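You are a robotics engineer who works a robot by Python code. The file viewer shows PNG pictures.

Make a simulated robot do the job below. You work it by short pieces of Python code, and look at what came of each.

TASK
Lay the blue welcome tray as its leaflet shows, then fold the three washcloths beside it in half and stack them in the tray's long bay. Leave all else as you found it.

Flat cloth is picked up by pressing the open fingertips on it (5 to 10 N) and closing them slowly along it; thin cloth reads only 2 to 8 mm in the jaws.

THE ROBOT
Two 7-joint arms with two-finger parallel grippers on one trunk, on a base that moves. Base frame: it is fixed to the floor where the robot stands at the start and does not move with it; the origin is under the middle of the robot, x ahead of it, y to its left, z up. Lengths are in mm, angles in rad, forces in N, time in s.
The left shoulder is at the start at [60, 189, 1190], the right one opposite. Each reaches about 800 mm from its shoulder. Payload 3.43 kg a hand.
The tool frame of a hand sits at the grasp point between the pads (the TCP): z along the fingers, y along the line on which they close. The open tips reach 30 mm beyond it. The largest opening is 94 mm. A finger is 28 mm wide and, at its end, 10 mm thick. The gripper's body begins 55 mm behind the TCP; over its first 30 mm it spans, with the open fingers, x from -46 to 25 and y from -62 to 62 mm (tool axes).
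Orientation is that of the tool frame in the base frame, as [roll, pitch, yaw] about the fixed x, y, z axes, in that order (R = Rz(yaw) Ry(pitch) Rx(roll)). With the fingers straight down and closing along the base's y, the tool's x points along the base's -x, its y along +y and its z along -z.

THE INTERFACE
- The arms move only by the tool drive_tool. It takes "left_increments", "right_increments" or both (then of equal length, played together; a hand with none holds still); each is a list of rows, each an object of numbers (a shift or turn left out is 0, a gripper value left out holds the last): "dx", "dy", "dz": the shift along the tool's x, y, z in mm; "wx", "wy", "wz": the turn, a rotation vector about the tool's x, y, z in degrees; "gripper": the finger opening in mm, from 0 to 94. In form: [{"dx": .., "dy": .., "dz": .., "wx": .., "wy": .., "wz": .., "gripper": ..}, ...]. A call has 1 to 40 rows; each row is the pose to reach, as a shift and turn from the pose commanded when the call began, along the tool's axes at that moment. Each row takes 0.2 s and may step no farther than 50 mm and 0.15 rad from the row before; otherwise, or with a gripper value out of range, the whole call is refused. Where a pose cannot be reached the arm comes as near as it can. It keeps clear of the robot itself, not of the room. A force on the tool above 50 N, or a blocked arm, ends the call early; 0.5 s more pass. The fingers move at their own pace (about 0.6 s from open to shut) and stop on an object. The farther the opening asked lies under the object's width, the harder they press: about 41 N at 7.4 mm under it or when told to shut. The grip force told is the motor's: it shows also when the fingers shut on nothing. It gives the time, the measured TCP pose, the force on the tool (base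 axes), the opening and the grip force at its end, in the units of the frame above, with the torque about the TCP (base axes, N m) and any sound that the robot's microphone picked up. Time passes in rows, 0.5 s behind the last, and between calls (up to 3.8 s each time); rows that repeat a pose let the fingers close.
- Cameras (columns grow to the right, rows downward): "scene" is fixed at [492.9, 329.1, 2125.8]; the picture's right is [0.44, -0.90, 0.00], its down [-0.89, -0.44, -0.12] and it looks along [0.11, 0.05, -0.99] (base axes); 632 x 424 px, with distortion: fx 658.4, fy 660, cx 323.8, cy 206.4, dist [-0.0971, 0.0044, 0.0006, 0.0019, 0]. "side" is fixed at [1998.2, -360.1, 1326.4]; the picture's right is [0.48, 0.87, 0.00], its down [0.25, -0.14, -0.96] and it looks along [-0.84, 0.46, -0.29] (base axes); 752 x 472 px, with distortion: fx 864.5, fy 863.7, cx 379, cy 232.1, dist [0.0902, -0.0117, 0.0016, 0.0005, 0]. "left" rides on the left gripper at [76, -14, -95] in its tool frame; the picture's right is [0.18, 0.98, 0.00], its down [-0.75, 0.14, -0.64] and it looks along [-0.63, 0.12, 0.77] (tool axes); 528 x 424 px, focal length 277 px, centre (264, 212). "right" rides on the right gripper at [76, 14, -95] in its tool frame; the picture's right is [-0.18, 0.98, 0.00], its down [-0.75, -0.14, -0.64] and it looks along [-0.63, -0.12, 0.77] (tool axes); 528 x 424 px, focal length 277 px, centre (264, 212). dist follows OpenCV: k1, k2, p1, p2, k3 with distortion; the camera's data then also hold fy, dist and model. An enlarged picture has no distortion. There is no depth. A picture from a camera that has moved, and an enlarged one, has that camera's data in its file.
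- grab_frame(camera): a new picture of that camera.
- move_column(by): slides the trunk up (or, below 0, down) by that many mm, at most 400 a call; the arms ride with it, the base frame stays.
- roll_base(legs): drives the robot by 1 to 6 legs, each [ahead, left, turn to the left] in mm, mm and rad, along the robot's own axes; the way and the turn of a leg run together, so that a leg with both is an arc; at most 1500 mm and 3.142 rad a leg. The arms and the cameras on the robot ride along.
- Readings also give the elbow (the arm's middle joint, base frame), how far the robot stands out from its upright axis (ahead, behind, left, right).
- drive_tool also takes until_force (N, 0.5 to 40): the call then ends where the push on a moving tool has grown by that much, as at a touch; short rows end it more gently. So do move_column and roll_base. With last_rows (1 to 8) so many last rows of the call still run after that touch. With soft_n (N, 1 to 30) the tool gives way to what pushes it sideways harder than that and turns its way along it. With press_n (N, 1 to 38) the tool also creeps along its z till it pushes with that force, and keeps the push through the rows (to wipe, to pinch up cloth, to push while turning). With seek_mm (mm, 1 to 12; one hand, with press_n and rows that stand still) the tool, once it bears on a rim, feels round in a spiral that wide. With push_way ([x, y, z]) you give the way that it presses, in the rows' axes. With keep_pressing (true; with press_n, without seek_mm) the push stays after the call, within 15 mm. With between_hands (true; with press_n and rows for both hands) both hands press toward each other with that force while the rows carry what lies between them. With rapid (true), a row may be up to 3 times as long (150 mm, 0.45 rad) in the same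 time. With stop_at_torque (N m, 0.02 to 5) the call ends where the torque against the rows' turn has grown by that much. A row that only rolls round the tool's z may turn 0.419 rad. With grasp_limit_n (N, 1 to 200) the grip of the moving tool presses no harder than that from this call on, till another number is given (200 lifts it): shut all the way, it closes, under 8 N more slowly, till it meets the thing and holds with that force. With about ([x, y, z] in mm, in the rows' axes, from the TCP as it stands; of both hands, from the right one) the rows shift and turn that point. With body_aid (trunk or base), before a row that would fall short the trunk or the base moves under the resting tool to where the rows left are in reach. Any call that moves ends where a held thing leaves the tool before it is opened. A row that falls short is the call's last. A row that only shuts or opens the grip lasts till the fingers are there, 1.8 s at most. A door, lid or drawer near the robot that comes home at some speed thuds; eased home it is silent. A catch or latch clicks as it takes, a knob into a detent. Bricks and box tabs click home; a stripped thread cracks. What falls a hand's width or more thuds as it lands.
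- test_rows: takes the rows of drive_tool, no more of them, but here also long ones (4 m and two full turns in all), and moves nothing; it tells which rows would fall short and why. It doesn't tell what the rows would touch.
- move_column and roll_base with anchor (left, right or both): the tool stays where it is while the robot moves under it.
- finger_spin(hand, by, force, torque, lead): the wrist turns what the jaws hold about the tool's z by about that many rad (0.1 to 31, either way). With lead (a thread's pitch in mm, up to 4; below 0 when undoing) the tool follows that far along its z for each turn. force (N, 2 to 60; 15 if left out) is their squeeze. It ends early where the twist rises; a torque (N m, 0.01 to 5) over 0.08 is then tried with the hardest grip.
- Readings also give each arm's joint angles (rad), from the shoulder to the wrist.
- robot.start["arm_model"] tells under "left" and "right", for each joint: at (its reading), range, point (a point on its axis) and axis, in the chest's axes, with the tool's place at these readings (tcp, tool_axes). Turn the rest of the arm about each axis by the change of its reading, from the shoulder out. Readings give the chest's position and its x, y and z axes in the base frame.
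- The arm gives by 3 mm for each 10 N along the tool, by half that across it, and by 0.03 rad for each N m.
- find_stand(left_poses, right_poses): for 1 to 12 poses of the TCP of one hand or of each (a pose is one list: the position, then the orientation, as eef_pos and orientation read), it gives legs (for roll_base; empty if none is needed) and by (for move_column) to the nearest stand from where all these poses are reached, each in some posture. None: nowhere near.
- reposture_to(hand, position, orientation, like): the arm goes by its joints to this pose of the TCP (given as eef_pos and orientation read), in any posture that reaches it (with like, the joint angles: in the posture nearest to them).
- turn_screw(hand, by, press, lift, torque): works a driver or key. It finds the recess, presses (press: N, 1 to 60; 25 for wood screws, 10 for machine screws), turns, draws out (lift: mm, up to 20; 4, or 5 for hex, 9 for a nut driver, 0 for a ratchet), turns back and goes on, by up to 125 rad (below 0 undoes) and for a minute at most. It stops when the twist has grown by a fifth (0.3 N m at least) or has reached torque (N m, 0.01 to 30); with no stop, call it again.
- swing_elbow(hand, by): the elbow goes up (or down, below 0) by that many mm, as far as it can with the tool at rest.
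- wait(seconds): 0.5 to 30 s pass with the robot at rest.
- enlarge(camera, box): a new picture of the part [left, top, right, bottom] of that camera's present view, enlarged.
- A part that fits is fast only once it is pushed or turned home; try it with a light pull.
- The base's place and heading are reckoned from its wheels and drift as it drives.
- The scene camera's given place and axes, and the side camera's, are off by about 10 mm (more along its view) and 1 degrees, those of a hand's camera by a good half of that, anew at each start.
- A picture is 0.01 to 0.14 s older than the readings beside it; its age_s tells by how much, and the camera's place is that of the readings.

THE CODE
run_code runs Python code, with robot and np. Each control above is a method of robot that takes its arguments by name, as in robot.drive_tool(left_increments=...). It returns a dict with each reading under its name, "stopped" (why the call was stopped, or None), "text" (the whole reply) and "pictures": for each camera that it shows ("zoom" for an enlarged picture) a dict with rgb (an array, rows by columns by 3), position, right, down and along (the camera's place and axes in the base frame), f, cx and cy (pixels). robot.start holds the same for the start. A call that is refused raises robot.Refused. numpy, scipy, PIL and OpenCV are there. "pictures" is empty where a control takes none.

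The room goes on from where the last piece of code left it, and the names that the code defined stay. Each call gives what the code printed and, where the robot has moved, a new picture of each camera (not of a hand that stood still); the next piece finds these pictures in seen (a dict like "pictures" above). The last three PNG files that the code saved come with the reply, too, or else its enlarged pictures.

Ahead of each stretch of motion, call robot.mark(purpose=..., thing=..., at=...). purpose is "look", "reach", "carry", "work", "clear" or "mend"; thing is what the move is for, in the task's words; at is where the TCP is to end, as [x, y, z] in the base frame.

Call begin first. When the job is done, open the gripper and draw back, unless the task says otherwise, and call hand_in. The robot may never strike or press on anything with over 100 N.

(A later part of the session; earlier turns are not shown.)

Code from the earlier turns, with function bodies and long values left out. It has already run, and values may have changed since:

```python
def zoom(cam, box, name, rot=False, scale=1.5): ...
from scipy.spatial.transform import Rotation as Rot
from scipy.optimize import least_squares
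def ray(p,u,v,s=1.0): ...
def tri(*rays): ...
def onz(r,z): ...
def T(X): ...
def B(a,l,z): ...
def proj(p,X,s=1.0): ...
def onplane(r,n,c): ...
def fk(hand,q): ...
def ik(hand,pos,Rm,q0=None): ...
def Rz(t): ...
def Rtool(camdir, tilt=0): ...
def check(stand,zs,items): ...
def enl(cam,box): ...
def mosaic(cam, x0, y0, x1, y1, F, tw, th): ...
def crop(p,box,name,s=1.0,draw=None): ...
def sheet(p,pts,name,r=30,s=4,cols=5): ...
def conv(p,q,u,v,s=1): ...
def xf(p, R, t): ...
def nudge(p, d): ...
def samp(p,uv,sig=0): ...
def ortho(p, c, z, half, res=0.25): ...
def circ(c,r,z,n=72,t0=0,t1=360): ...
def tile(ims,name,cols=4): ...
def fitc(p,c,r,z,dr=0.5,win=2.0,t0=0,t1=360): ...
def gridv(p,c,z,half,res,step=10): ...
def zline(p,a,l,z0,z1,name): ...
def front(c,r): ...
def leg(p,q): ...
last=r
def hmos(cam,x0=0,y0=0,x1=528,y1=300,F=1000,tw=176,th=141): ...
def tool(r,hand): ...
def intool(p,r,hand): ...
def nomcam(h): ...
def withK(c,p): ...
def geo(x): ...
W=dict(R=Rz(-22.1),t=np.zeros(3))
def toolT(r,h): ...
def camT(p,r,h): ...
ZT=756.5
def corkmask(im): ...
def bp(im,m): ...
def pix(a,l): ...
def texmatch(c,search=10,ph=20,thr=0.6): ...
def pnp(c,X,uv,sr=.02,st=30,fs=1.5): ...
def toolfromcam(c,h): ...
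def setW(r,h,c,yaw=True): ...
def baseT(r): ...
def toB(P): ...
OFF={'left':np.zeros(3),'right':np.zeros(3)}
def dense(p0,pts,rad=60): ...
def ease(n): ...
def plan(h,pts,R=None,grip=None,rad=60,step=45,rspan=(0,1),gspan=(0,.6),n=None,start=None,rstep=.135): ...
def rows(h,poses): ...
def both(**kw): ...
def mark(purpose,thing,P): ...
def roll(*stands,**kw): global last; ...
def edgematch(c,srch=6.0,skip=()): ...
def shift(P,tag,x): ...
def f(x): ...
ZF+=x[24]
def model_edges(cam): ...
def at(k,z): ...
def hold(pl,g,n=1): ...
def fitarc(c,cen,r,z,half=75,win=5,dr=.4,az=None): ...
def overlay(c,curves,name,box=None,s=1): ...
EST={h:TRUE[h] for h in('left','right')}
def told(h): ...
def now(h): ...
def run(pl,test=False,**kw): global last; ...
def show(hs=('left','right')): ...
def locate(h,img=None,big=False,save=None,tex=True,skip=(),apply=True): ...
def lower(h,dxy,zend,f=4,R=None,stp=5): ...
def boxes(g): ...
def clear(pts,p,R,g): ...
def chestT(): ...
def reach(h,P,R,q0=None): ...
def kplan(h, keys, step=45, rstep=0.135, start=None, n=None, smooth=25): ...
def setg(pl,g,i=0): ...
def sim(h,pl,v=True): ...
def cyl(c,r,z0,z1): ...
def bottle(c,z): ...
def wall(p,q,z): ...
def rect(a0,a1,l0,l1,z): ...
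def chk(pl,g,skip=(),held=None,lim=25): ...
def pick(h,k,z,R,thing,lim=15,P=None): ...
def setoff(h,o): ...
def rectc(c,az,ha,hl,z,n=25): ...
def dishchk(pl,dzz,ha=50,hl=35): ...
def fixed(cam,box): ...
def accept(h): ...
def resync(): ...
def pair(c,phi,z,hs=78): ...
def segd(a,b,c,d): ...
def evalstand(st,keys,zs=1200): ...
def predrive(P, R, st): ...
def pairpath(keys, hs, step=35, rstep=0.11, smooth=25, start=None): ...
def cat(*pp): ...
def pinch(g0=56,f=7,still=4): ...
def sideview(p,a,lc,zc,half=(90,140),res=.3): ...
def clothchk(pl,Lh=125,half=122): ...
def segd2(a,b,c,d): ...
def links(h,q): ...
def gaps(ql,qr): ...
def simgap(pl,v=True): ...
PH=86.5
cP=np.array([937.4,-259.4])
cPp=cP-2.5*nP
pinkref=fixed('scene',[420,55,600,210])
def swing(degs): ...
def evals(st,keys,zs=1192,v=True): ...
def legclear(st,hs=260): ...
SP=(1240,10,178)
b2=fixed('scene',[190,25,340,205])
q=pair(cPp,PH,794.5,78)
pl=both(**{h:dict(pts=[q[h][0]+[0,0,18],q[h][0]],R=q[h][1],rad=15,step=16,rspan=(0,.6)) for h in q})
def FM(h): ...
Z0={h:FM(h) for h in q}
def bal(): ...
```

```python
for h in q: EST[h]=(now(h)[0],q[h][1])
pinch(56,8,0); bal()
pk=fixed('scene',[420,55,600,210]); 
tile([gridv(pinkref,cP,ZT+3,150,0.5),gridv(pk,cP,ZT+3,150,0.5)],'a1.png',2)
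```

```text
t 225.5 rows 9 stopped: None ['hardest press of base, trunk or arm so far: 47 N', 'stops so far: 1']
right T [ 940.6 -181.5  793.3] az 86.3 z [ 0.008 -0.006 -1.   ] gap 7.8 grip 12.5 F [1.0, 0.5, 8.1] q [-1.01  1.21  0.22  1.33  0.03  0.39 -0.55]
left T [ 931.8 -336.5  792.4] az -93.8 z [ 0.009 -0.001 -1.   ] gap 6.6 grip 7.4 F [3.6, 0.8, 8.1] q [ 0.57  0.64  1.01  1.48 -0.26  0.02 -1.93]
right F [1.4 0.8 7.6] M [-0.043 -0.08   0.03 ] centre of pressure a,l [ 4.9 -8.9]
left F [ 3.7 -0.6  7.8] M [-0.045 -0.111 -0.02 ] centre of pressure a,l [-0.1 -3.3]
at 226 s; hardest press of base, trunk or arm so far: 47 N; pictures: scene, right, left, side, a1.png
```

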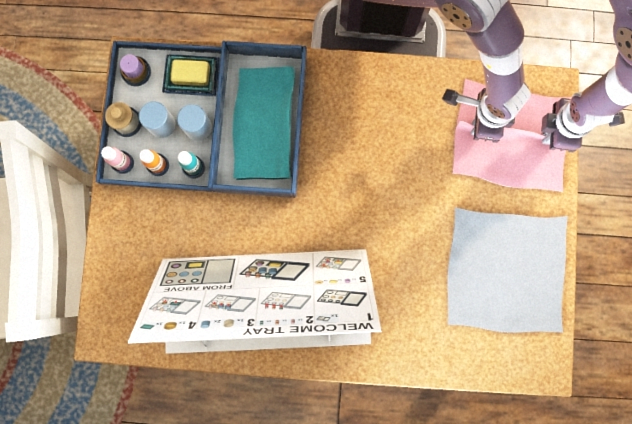

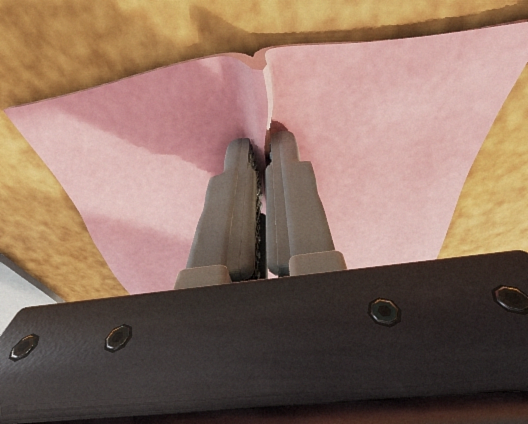

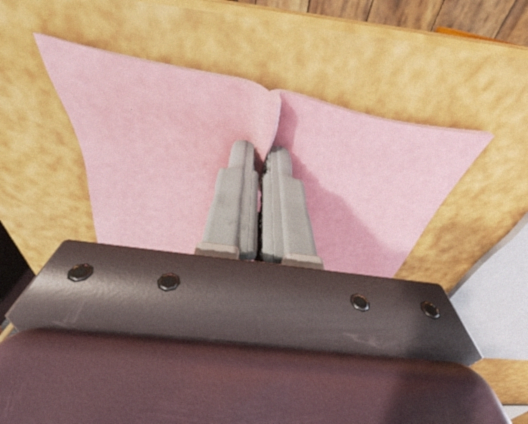

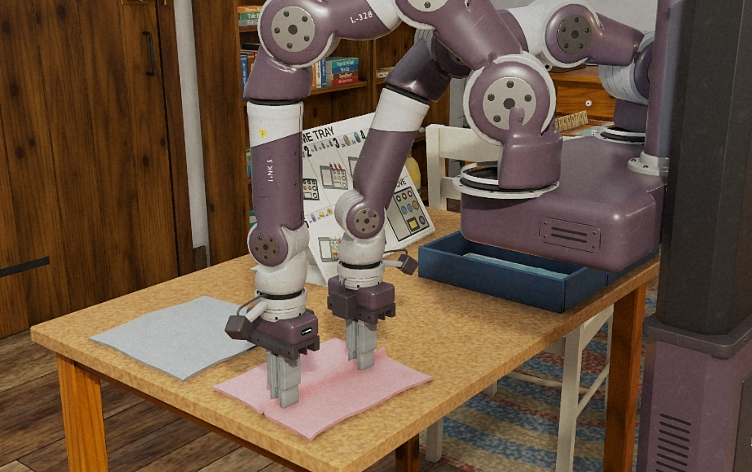

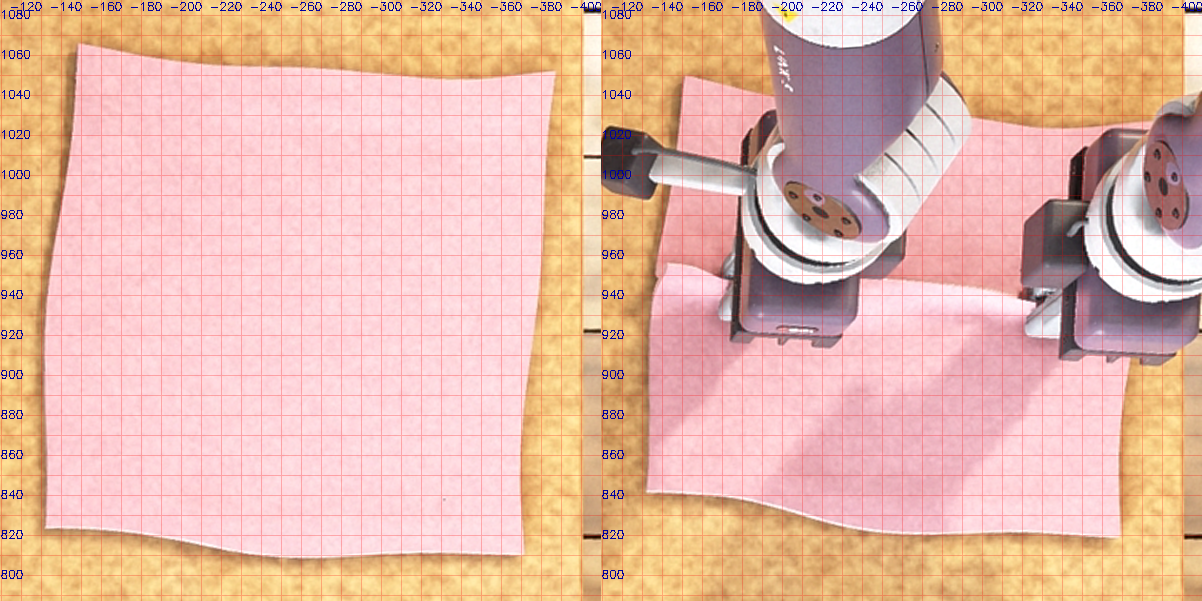

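```python
for h in q: EST[h]=(told(h)[0]-[0,0,1.5],q[h][1])
SL=(1200,0,140); PHL=2
Pm,Rm=predrive(np.array([921,290,990.]),Rtool(PHL),SL); phm=np.degrees(np.arctan2(Rm[1,0],Rm[0,0])); print(Pm.round(0),phm)
m=(now('right')[0]+now('left')[0])/2; print(m)
pl=pairpath([(m[0],m[1],915,PH),(925,-215,970,82),(865,-70,990,62),(*Pm,phm)],77,step=32)
pl={h:setg(v,0) for h,v in pl.items()}
simgap(pl); clothchk(pl); chk(pl['left'],6); chk(pl['right'],6); run(pl,test=True)
print([((a[0]+b[0])/2).round(0).tolist() for a,b in zip(pl['left'],pl['right'])])
evals(SL,[('pre',(921,290),2,990),('hi',(921,345),2,940),('low',(921,231),2,813)])
```

```text
[843.  63. 990.] 40.375245575341694
[ 936.20379183 -258.99044389  791.36041807]
arm gap [154 154 153 153 152 152 151 151 151 152 152 152 152 152 151 151 150 149
 149]
 jL [-0.44  0.58  0.41  1.44  0.    0.71 -1.97] jR [-0.3   0.36  0.31  2.17  0.    0.31 -0.43] max j6 0.71 0.54
cloth clearance {}
clearance {}
clearance {}
19 rows: every row is in reach
[[936.0, -259.0, 802.0], [936.0, -259.0, 823.0], [936.0, -259.0, 854.0], [936.0, -259.0, 885.0], [935.0, -255.0, 914.0], [931.0, -240.0, 939.0], [926.0, -222.0, 960.0], [918.0, -199.0, 972.0], [908.0, -174.0, 976.0], [897.0, -148.0, 979.0], [887.0, -122.0, 983.0], [876.0, -97.0, 986.0], [867.0, -71.0, 989.0], [861.0, -44.0, 990.0], [856.0, -18.0, 990.0], [852.0, 9.0, 990.0], [847.0, 36.0, 990.0], [844.0, 54.0, 990.0], [843.0, 63.0, 990.0]]
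pre     l [458.   9.] e  0 j4 1.80 j6 0.63 j7 -1.99| r [342. -95.] e  0 j4 1.81 j6 0.44 j7 -0.41| gap 149 sh 354
hi      l [493. -33.] e  0 j4 1.29 j6 0.72 j7 -1.94| r [ 378. -137.] e  0 j4 2.07 j6 0.22 j7 -0.56| gap 150 sh 341
low     l [420.  55.] e  0 j4 1.36 j6 0.26 j7 -2.06| r [304. -50.] e  0 j4 1.60 j6 -0.01 j7 -0.25| gap 150 sh 331
at 226 s; hardest press of base, trunk or arm so far: 47 N; pictures: scene, side
```

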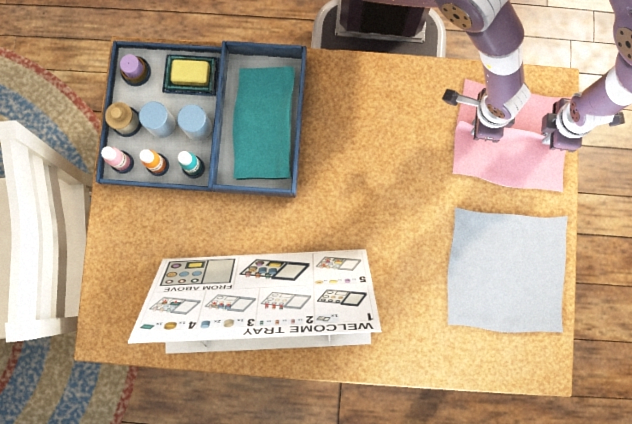

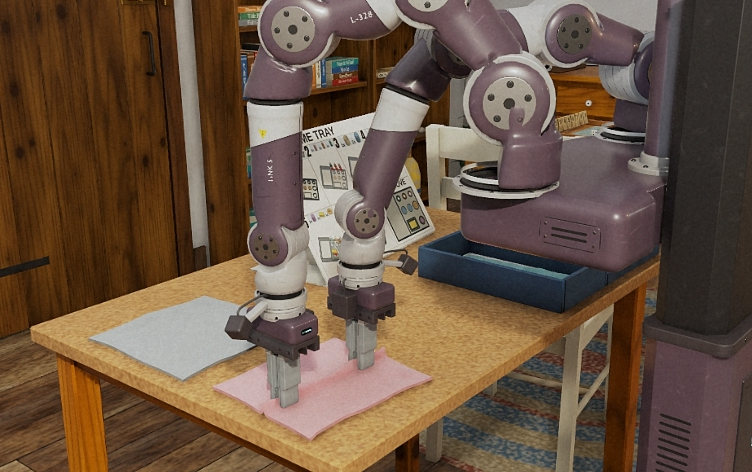

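```python
pl={h:[(p,R,None) for p,R,_ in v] for h,v in pl.items()}
mark('carry','pink washcloth',pair((921,290),PHL,990,77)['right'][0])
run(pl)
print(last['left_elbow'],last['right_elbow'],gaps(np.array(last['left_joint angles']),np.array(last['right_joint angles'])).round(0))
tile([fixed('side',[280,130,500,330])['rgb']],'a1.png',1)
```

```text
right off aim by [-0.8  1.4 -2.2] 0.007
t 230.4 rows 19 stopped: None ['hardest press of base, trunk or arm so far: 47 N', 'stops so far: 1']
right T [900.5 114.1 987.8] az 40.3 z [ 0.006 -0.002 -1.   ] gap 6.0 grip 5.3 F [0.1, -0.7, -0.4] q [-0.3   0.31  0.41  2.12  0.    0.3  -0.44]
left T [783.5  12.8 988.4] az -139.9 z [ 0.011 -0.002 -1.   ] gap 5.8 grip 4.7 F [-0.2, 0.3, -0.1] q [-0.44  0.74  0.11  1.64  0.    0.66 -1.98]
[931.1, 288.0, 1379.1] [904.0, 510.9, 1429.0] [[230. 211. 276.]
 [230. 151. 151.]
 [357. 156. 156.]]
at 231 s; hardest press of base, trunk or arm so far: 47 N; pictures: scene, right, left, side, a1.png
```

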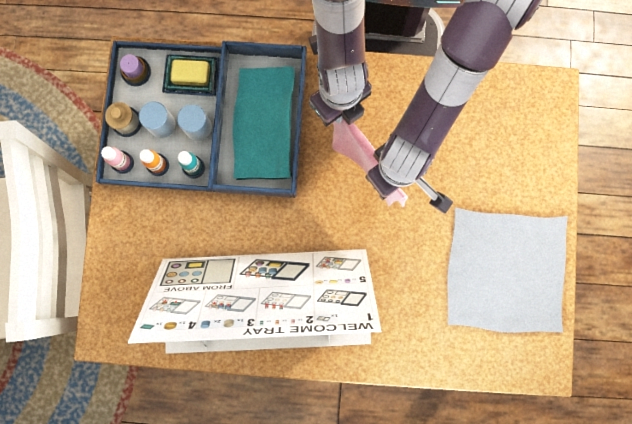

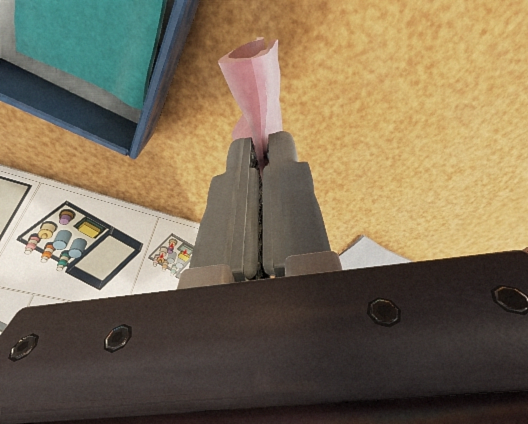

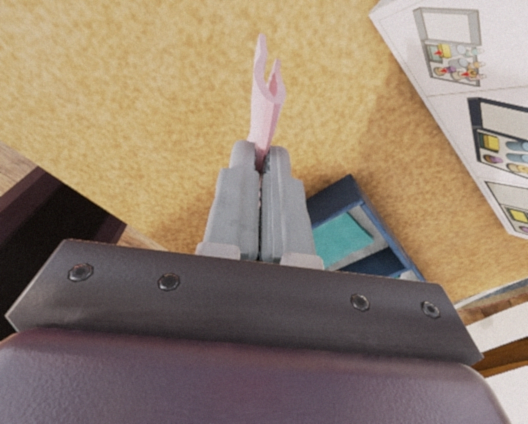

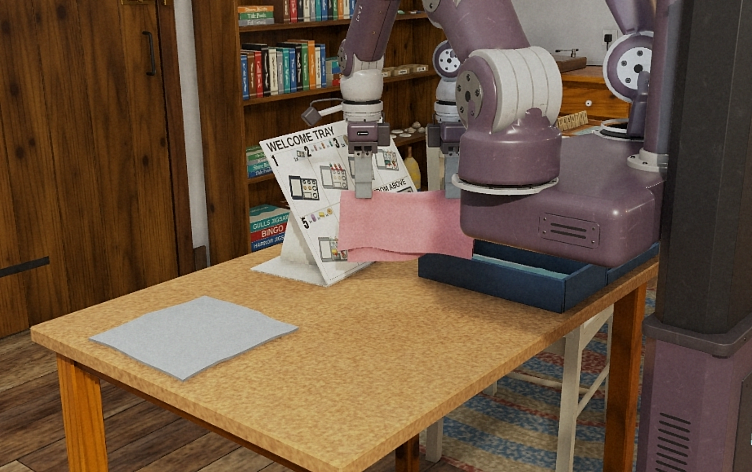

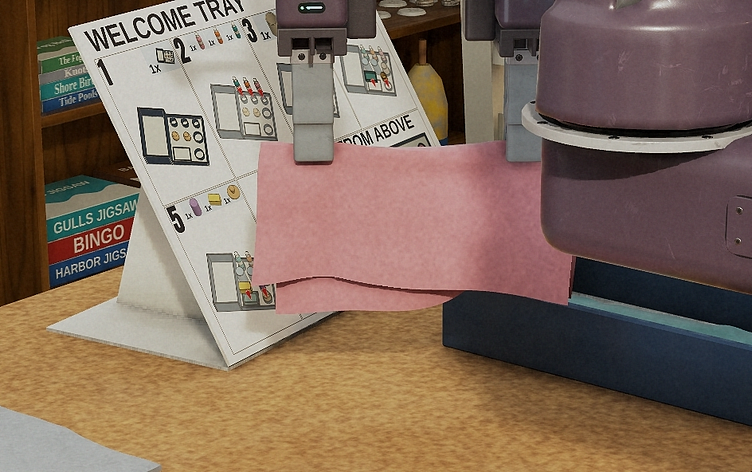

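```python
roll(SL); resync()
cL=locate('left',big=True,apply=False); cR=locate('right',big=True,apply=False)
tile([fixed('side',[320,130,560,340])['rgb']],'a1.png',1)
tile([fixed('scene',[90,20,340,215])['rgb']],'a2.png',1)
```

```text
None [1196.7   -5.3  139.8] ['robot x, y, heading: [1134.6, 437.0, 2.821]', 'hardest press of base, trunk or arm so far: 47 N', 'stops so far: 1']
left T [849.7 286.6 988.6] az -178.5 z [ 0.009 -0.001 -1.   ] gap 5.8 grip 3.9 F [0.0, 0.5, -0.2] q [-0.44  0.73  0.11  1.65  0.01  0.65 -1.98]
right T [1003.2  291.1  987.5] az 1.5 z [ 0.004 -0.003 -1.   ] gap 6.0 grip 5.2 F [-0.6, -0.6, -0.1] q [-0.3   0.31  0.41  2.12  0.01  0.3  -0.44]
left edges 137 (0.24) tex 64 (0.17) true [845.2 290.3 989.8] corr [-4.4  3.7  1.2] rot [0.49 0.42 0.55] sd [0.4 0.2 0.2] z [ 0.002  0.007 -1.   ]
right edges 83 (0.15) tex 211 (0.13) true [1001.7  295.8  986.7] corr [-1.6  4.7 -0.8] rot [0.18 0.33 0.38] sd [0.2 0.2 0.2] z [-0.002 -0.    -1.   ]
at 236 s; hardest press of base, trunk or arm so far: 47 N; pictures: scene, right, left, side, a1.png, a2.png
```

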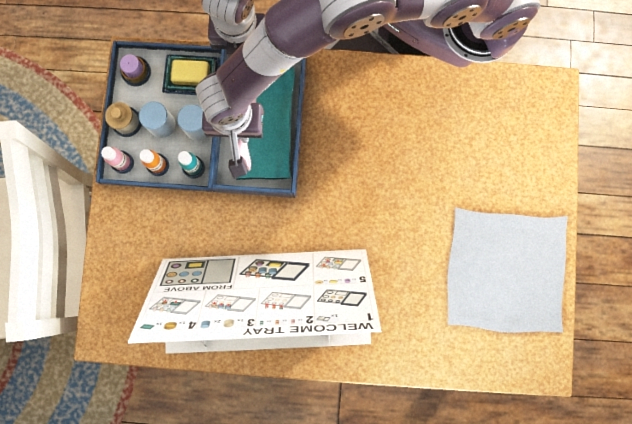

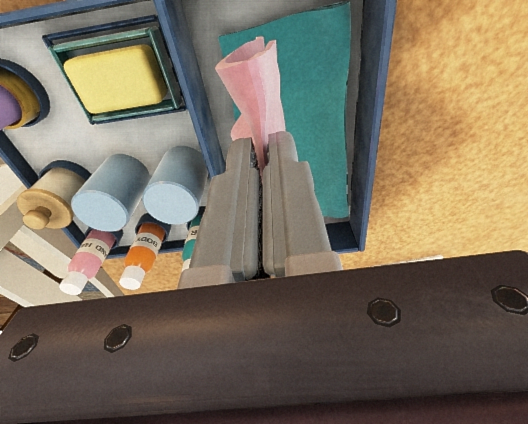

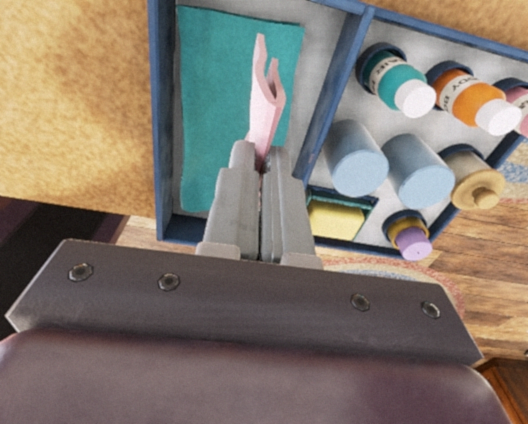

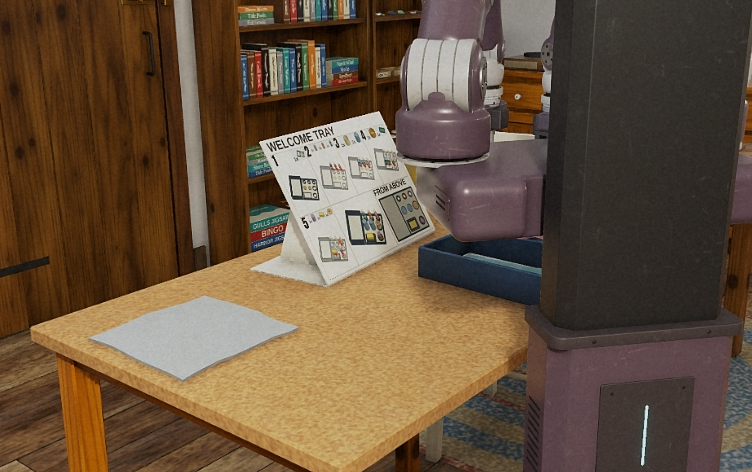

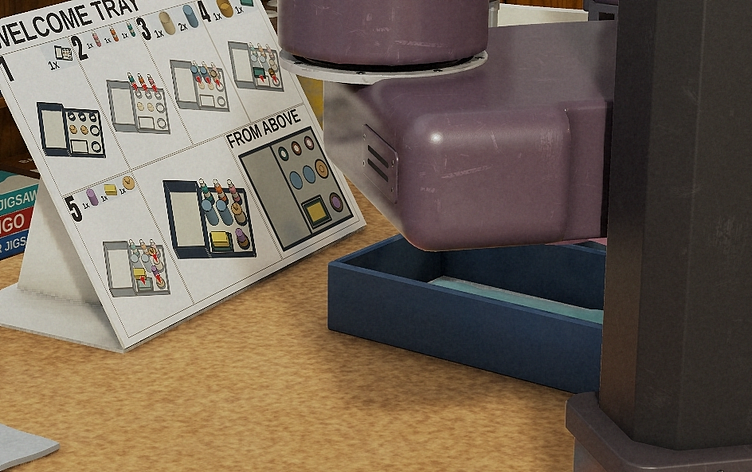

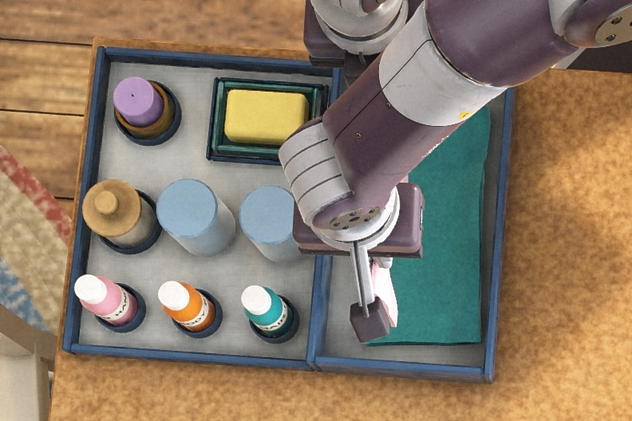

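```python
accept('left'); accept('right')
pl=pairpath([(921.5,335,958,.5),(921.5,343,935,.5),(921.5,342,918,.5),(921.5,288,868,.5),(921.5,231,819,.5)],77.5,step=16,smooth=8)
simgap(pl); clothchk({h:v[:7] for h,v in pl.items()},Lh=116); chk(pl['left'],6); chk(pl['right'],6); run(pl,test=True)
print([((a[0]+b[0])/2).round(0).tolist() for a,b in zip(pl['left'],pl['right'])])
# the gap if both elbows stay in their upright planes
def upright(h,P,R):
    cp,Rc=chestT(); pos=Rc.T@(P-OFF[h]-cp); Rm=Rc.T@R; q0=np.array(last[h+'_joint angles'])
    def f(x):
        a,b,_=fk(h,x); return np.r_[a-pos,200*Rot.from_matrix(b.T@Rm).as_rotvec(),50*x[4],.3*(x-q0)]
    return least_squares(f,q0).x
for i in(5,10,-1): print(gaps(upright('left',*pl['left'][i][:2]),upright('right',*pl['right'][i][:2]))[:2,:2].round(0).ravel())
```

```text
arm gap [149 149 148 148 148 148 149 149 149 149 149 149 147 145 143 141 138 137]
 jL [-0.37  1.02  0.3   1.62  0.    0.2  -2.07] jR [-0.52  0.79  0.62  1.85  0.01 -0.12 -0.2 ] max j6 0.7 0.3
cloth clearance {'bay': (10.0, 5), 'low': (18.3, 6)}
clearance {'bay': (10.2, 17)}
clearance {'bay': (11.5, 17)}
18 rows: every row is in reach
[[923.0, 297.0, 985.0], [923.0, 305.0, 980.0], [922.0, 317.0, 971.0], [922.0, 329.0, 962.0], [922.0, 338.0, 951.0], [922.0, 342.0, 936.0], [922.0, 342.0, 922.0], [922.0, 333.0, 910.0], [922.0, 322.0, 900.0], [922.0, 311.0, 889.0], [922.0, 300.0, 879.0], [922.0, 289.0, 869.0], [922.0, 277.0, 859.0], [922.0, 266.0, 849.0], [922.0, 254.0, 839.0], [922.0, 243.0, 829.0], [922.0, 235.0, 822.0], [922.0, 231.0, 819.0]]
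[221. 203. 221. 148.]
[188. 179. 188. 150.]
[134. 133. 134. 133.]
at 236 s; hardest press of base, trunk or arm so far: 47 N; pictures: scene, side
```

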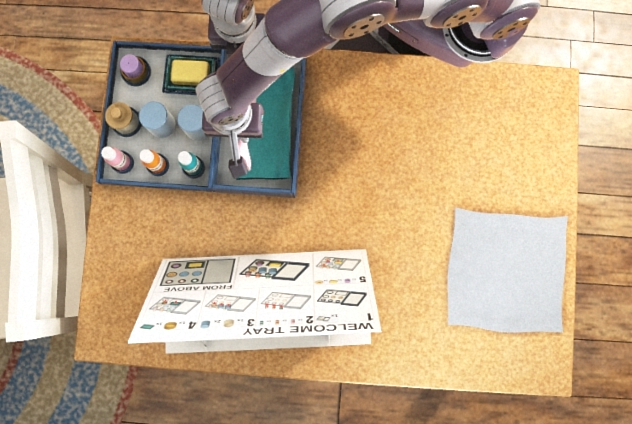

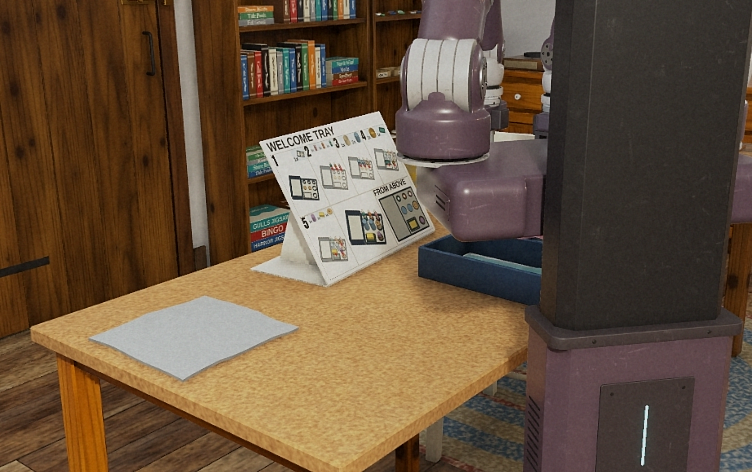

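```python
pl=pairpath([(921.5,335,958,.5),(921.5,343,935,.5),(921.5,342,918,.5),(921.5,288,868,.5),(921.5,264,847,.5)],77.5,step=16,smooth=8)
mark('carry','pink washcloth',pair((921.5,231),.5,819,77.5)['right'][0])
run(pl)
def gapnow(): print('elbows',np.linalg.norm(np.subtract(last['left_elbow'],last['right_elbow'])).round(0),gaps(np.array(last['left_joint angles']),np.array(last['right_joint angles']))[:2,:2].round(0).ravel())
gapnow()
cL=locate('left',apply=False); cR=locate('right',apply=False)
pl2=pairpath([(921.5,231,819,.5)],77.5,step=12,smooth=8); simgap(pl2)
tile([gridv(cL,(850,279),ZF+16,(85,90),0.3),gridv(cR,(1000,279),ZF+16,(85,90),0.3)],'a1.png',2)
```

```text
t 239.6 rows 15 stopped: None ['hardest press of base, trunk or arm so far: 47 N', 'stops so far: 1']
right T [999.3 263.7 847.2] az 0.2 z [ 0.007 -0.002 -1.   ] gap 6.0 grip 5.2 F [-0.1, -0.3, -0.3] q [-0.41  0.75  0.53  1.93  0.01 -0.06 -0.31]
left T [844.7 261.9 847. ] az -179.8 z [ 0.004 -0.011 -1.   ] gap 5.8 grip 4.5 F [-0.1, 0.3, -0.2] q [-0.41  0.98  0.28  1.55 -0.    0.34 -2.02]
elbows 155.0 [156. 153. 156. 142.]
left edges 27 (0.07) tex 0 (-1.00) true [844.  263.2 846.9] corr [-0.7  1.3 -0.1] rot [-0.   -0.01  0.23] sd [1.3 1.3 0.9] z [ 0.004 -0.011 -1.   ]
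right edges 0 (-1.00) tex 0 (-1.00) true [999.3 263.7 847.2] corr [0. 0. 0.] rot [ 0.  0. -0.] sd [15. 15. 15.] z [ 0.007 -0.002 -1.   ]
arm gap [143 142 140 137 135 134]
 jL [-0.37  1.    0.34  1.59  0.    0.2  -2.07] jR [-0.52  0.83  0.57  1.88  0.01 -0.13 -0.2 ] max j6 0.32 -0.08
at 240 s; hardest press of base, trunk or arm so far: 47 N; pictures: scene, right, left, side, a1.png
```

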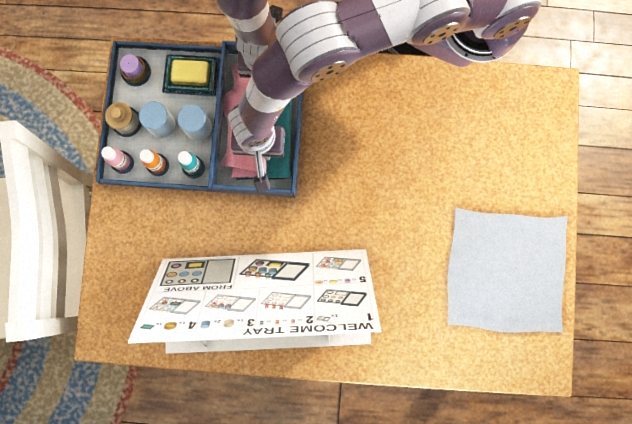

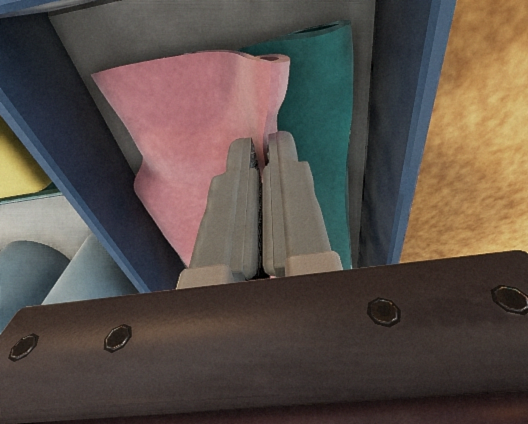

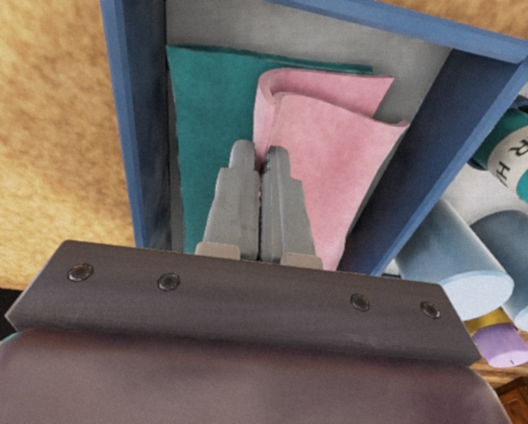

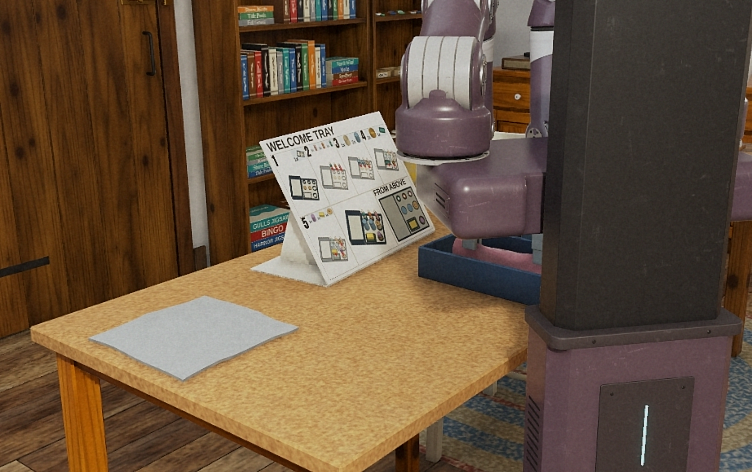

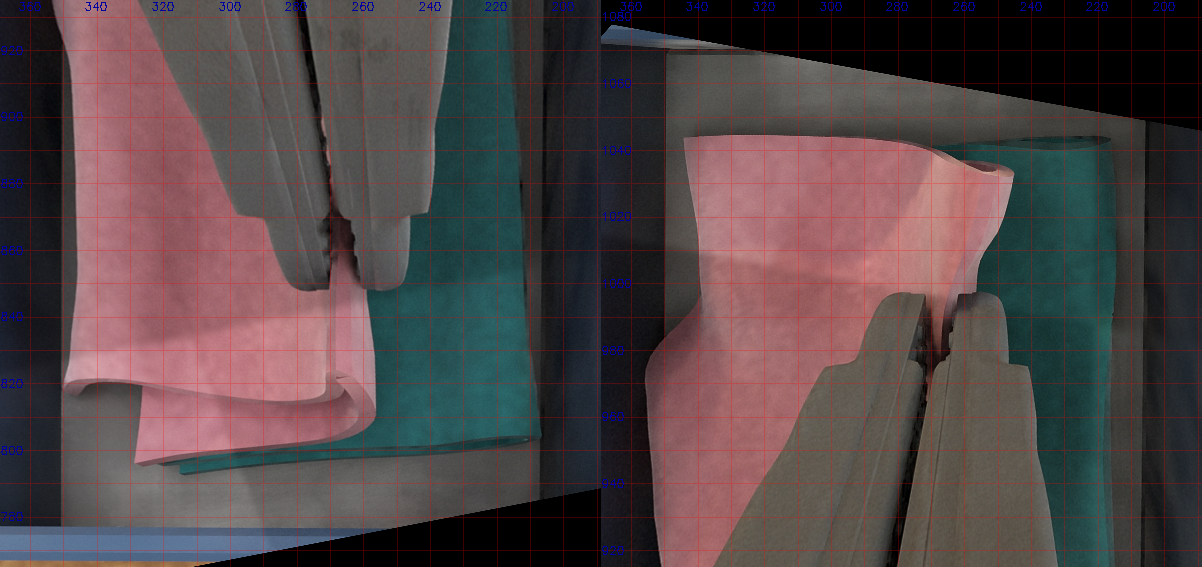

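```python
tile([cL['rgb']],'a1.png',1); tile([cR['rgb']],'a2.png',1); tile([fixed('scene',[190,50,310,195])['rgb']],'a3.png',1)
```

```text
at 240 s; hardest press of base, trunk or arm so far: 47 N; pictures: a1.png, a2.png, a3.png
```

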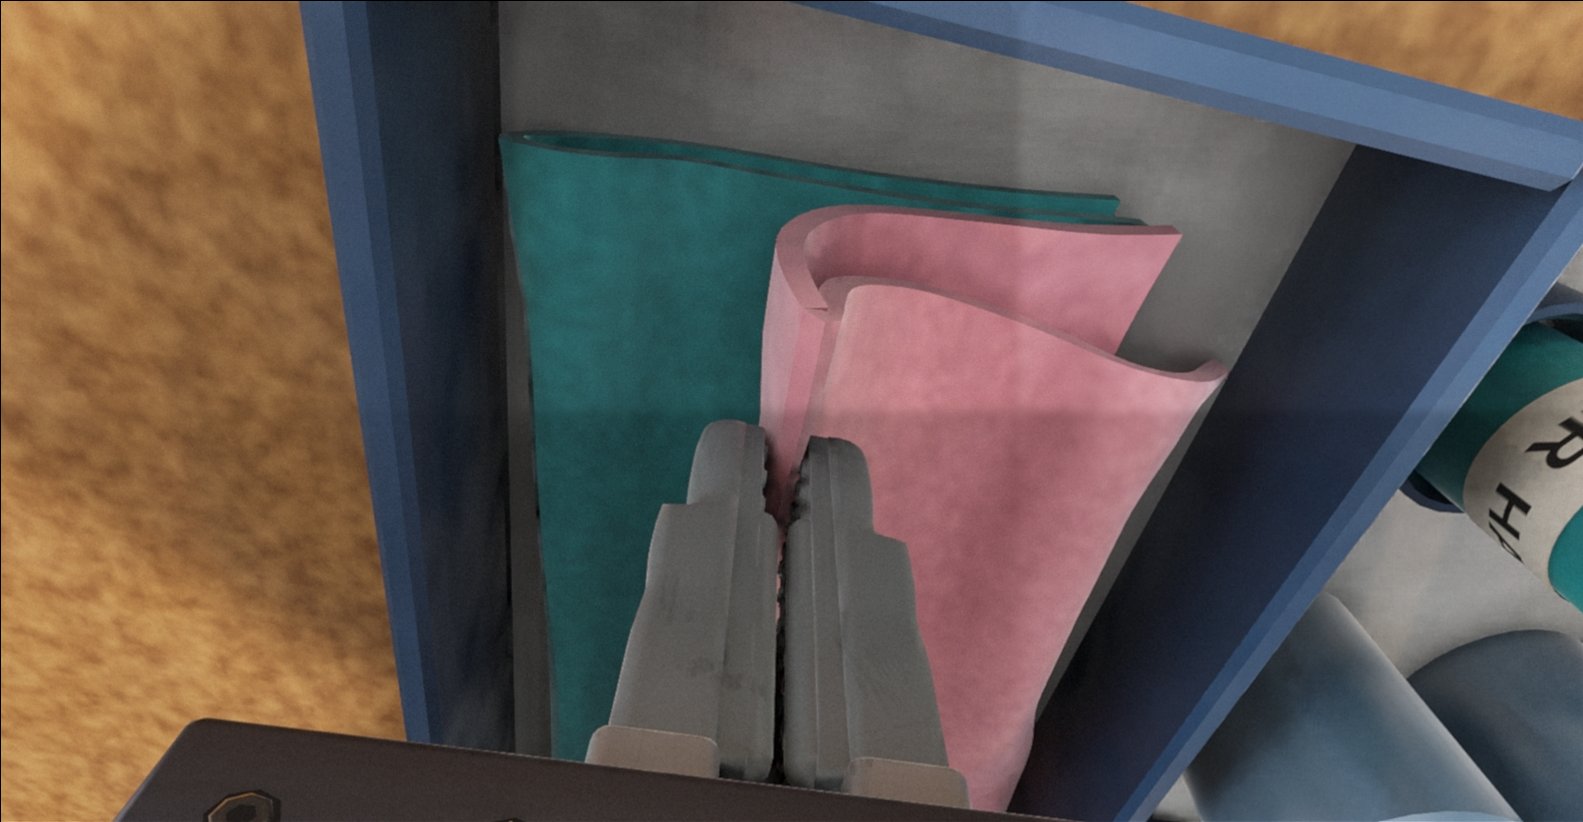

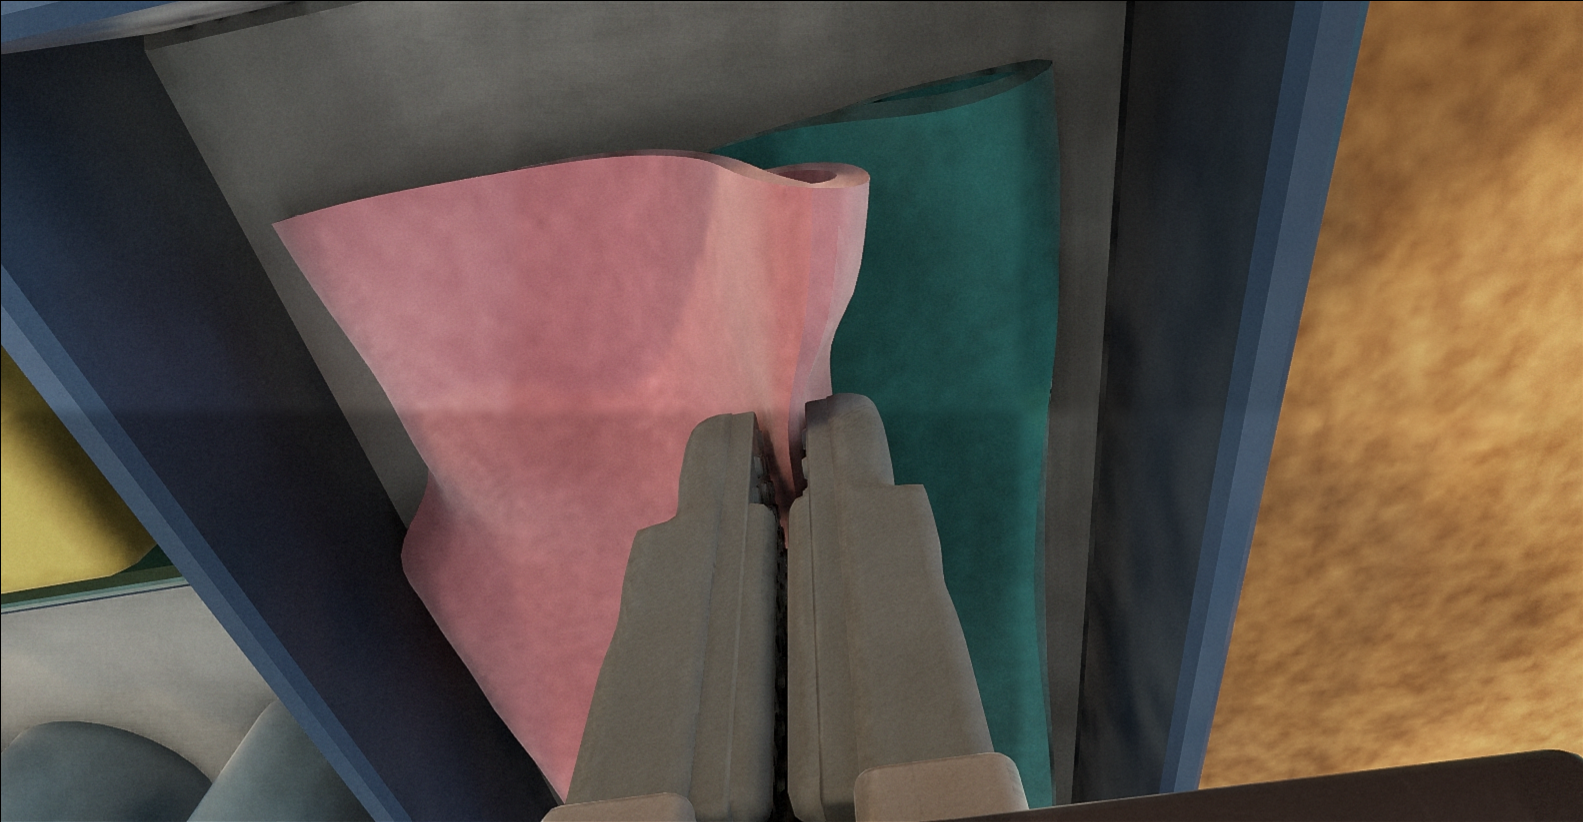

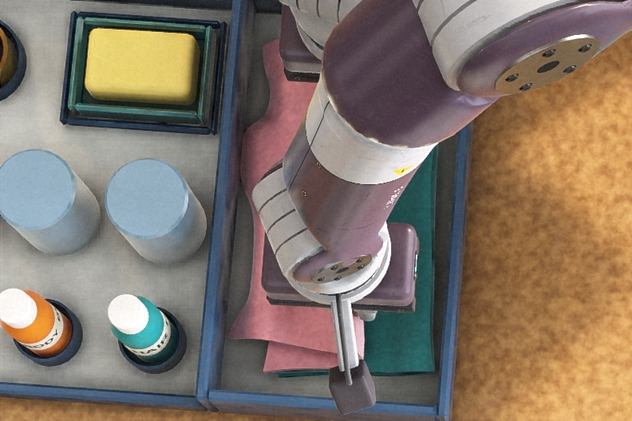

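```python
pl2=pairpath([(921.5,238,837,.5),(921.5,231,819,.5)],77.5,step=12,smooth=8); simgap(pl2)
run(pl2); gapnow()
cL=locate('left',apply=False); cR=locate('right',apply=False)
tile([gridv(cL,(850,279),ZF+14,(85,90),0.3),gridv(cR,(1000,279),ZF+14,(85,90),0.3)],'a1.png',2)
```

```text
arm gap [143 142 140 137 135 134]
 jL [-0.37  1.    0.34  1.59  0.    0.2  -2.07] jR [-0.52  0.83  0.57  1.88  0.01 -0.13 -0.2 ] max j6 0.32 -0.08
t 242.1 rows 6 stopped: None ['hardest press of base, trunk or arm so far: 47 N', 'stops so far: 1']
right T [999.6 230.5 819.6] az 0.2 z [ 0.009 -0.002 -1.   ] gap 6.0 grip 5.2 F [-0.3, -0.4, 0.7] q [-0.52  0.83  0.57  1.88  0.01 -0.13 -0.19]
left T [844.9 229.3 819.7] az -179.8 z [ 0.005 -0.011 -1.   ] gap 4.0 grip 40.8 F [-0.4, 0.2, 0.5] q [-0.38  1.    0.34  1.59 -0.    0.22 -2.06]
elbows 134.0 [134. 134. 134. 133.]
left edges 26 (0.07) tex 11 (0.29) true [844.4 229.6 819.2] corr [-0.5  0.2 -0.5] rot [0.43 0.18 0.4 ] sd [0.3 0.5 0.3] z [ 0.002 -0.003 -1.   ]
right edges 7 (0.10) tex 1 (0.00) true [998.1 230.8 818.2] corr [-1.5  0.3 -1.5] rot [-0. -0.  0.] sd [0.6 1.3 0.5] z [ 0.009 -0.002 -1.   ]
at 242 s; hardest press of base, trunk or arm so far: 47 N; pictures: scene, right, left, side, a1.png
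```

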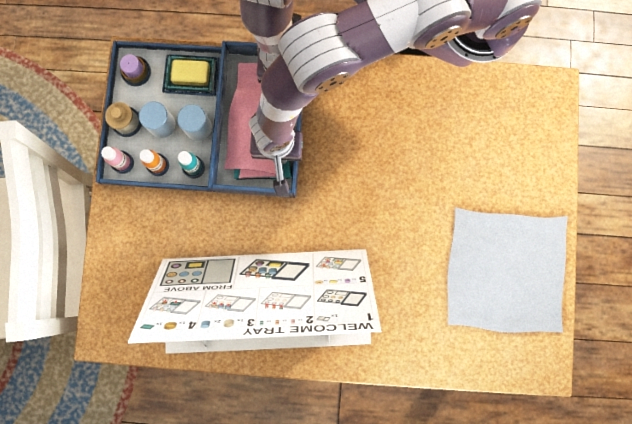

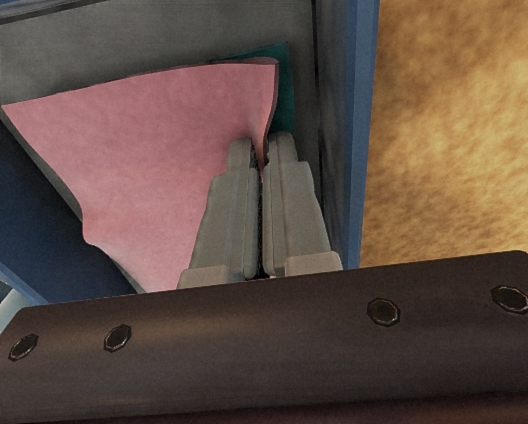

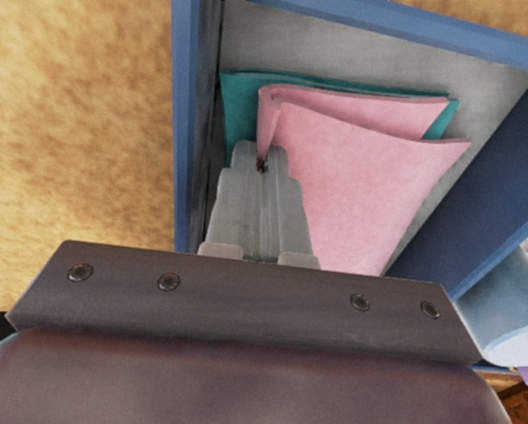

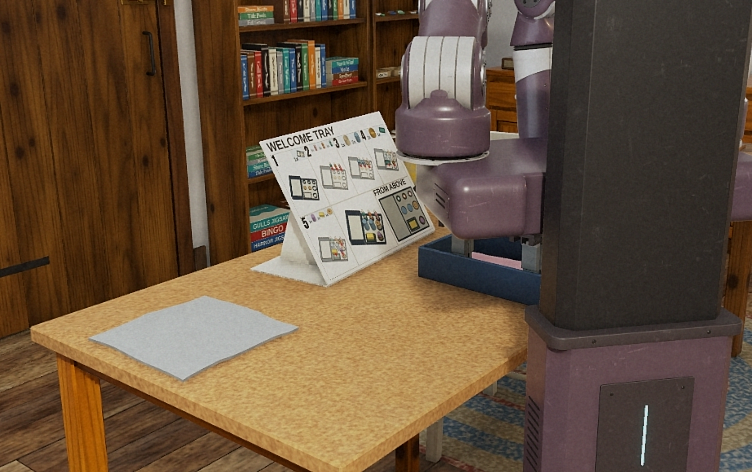

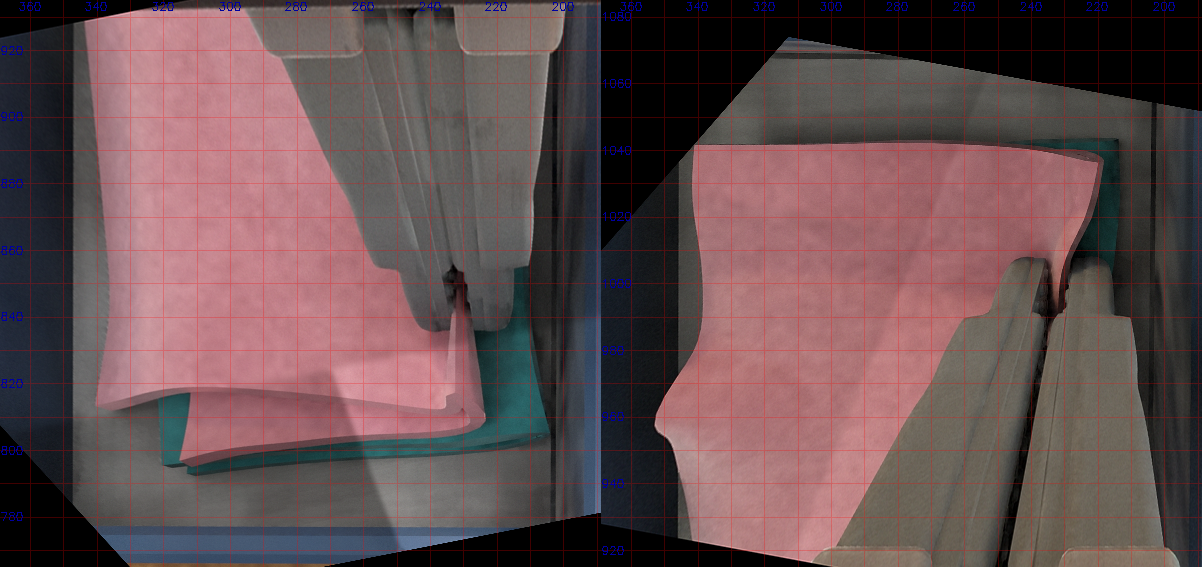

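```python
pR,RR=now('right');pL,RL=now('left')
dR=[(0,2,0),(0,4,1),(0,4,3),(0,5,12),(0,7,28),(0,12,48),(0,18,66),(0,22,76)]
dL=[(0,2,0),(0,4,1),(0,4,3),(0,4,12),(0,4,28),(0,4,48),(0,4,66),(0,4,76)]
pl={'right':[(pR+d,RR,24) for d in dR],'left':[(pL+d,RL,24) for d in dL]}
simgap(pl); chk(pl['left'],24); chk(pl['right'],24)
mark('clear','pink washcloth',pl['right'][-1][0])
run(pl)
cL=locate('left',apply=False); cR=locate('right',apply=False)
tile([gridv(cL,(850,279),ZF+12,(85,90),0.3),gridv(cR,(1000,279),ZF+12,(85,90),0.3)],'a1.png',2)
tile([cL['rgb']],'a2.png',1); tile([cR['rgb']],'a3.png',1)
```

```text
arm gap [135 135 136 138 142 147 151 152]
 jL [-0.38  0.8   0.31  1.72  0.    0.32 -2.06] jR [-0.44  0.66  0.4   2.1   0.1  -0.01 -0.36] max j6 0.32 -0.01
clearance {'bay': (3.2, 0)}
clearance {'bay': (4.5, 0)}
t 244.2 rows 8 stopped: None ['hardest press of base, trunk or arm so far: 47 N', 'stops so far: 1']
right T [999.6 253.6 895.6] az 0.2 z [ 0.007 -0.004 -1.   ] gap 24.0 grip 0.0 F [0.0, -0.3, -0.2] q [-0.44  0.56  0.52  2.04  0.    0.03 -0.26]
left T [844.5 233.5 895.6] az -179.8 z [ 0.005 -0.011 -1.   ] gap 24.0 grip 0.1 F [-0.1, 0.2, -0.4] q [-0.38  0.78  0.31  1.72  0.    0.34 -2.06]
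left edges 46 (0.26) tex 26 (0.34) true [844.5 233.8 895.2] corr [ 0.   0.3 -0.4] rot [0.51 0.32 0.46] sd [0.3 0.3 0.2] z [-0.001 -0.002 -1.   ]
right edges 17 (0.11) tex 22 (0.24) true [998.5 252.9 895.5] corr [-1.1 -0.6 -0.2] rot [0.12 0.14 0.37] sd [0.7 0.5 0.8] z [ 0.005 -0.001 -1.   ]
at 244 s; hardest press of base, trunk or arm so far: 47 N; pictures: scene, right, left, side, a1.png, a2.png, a3.png
```

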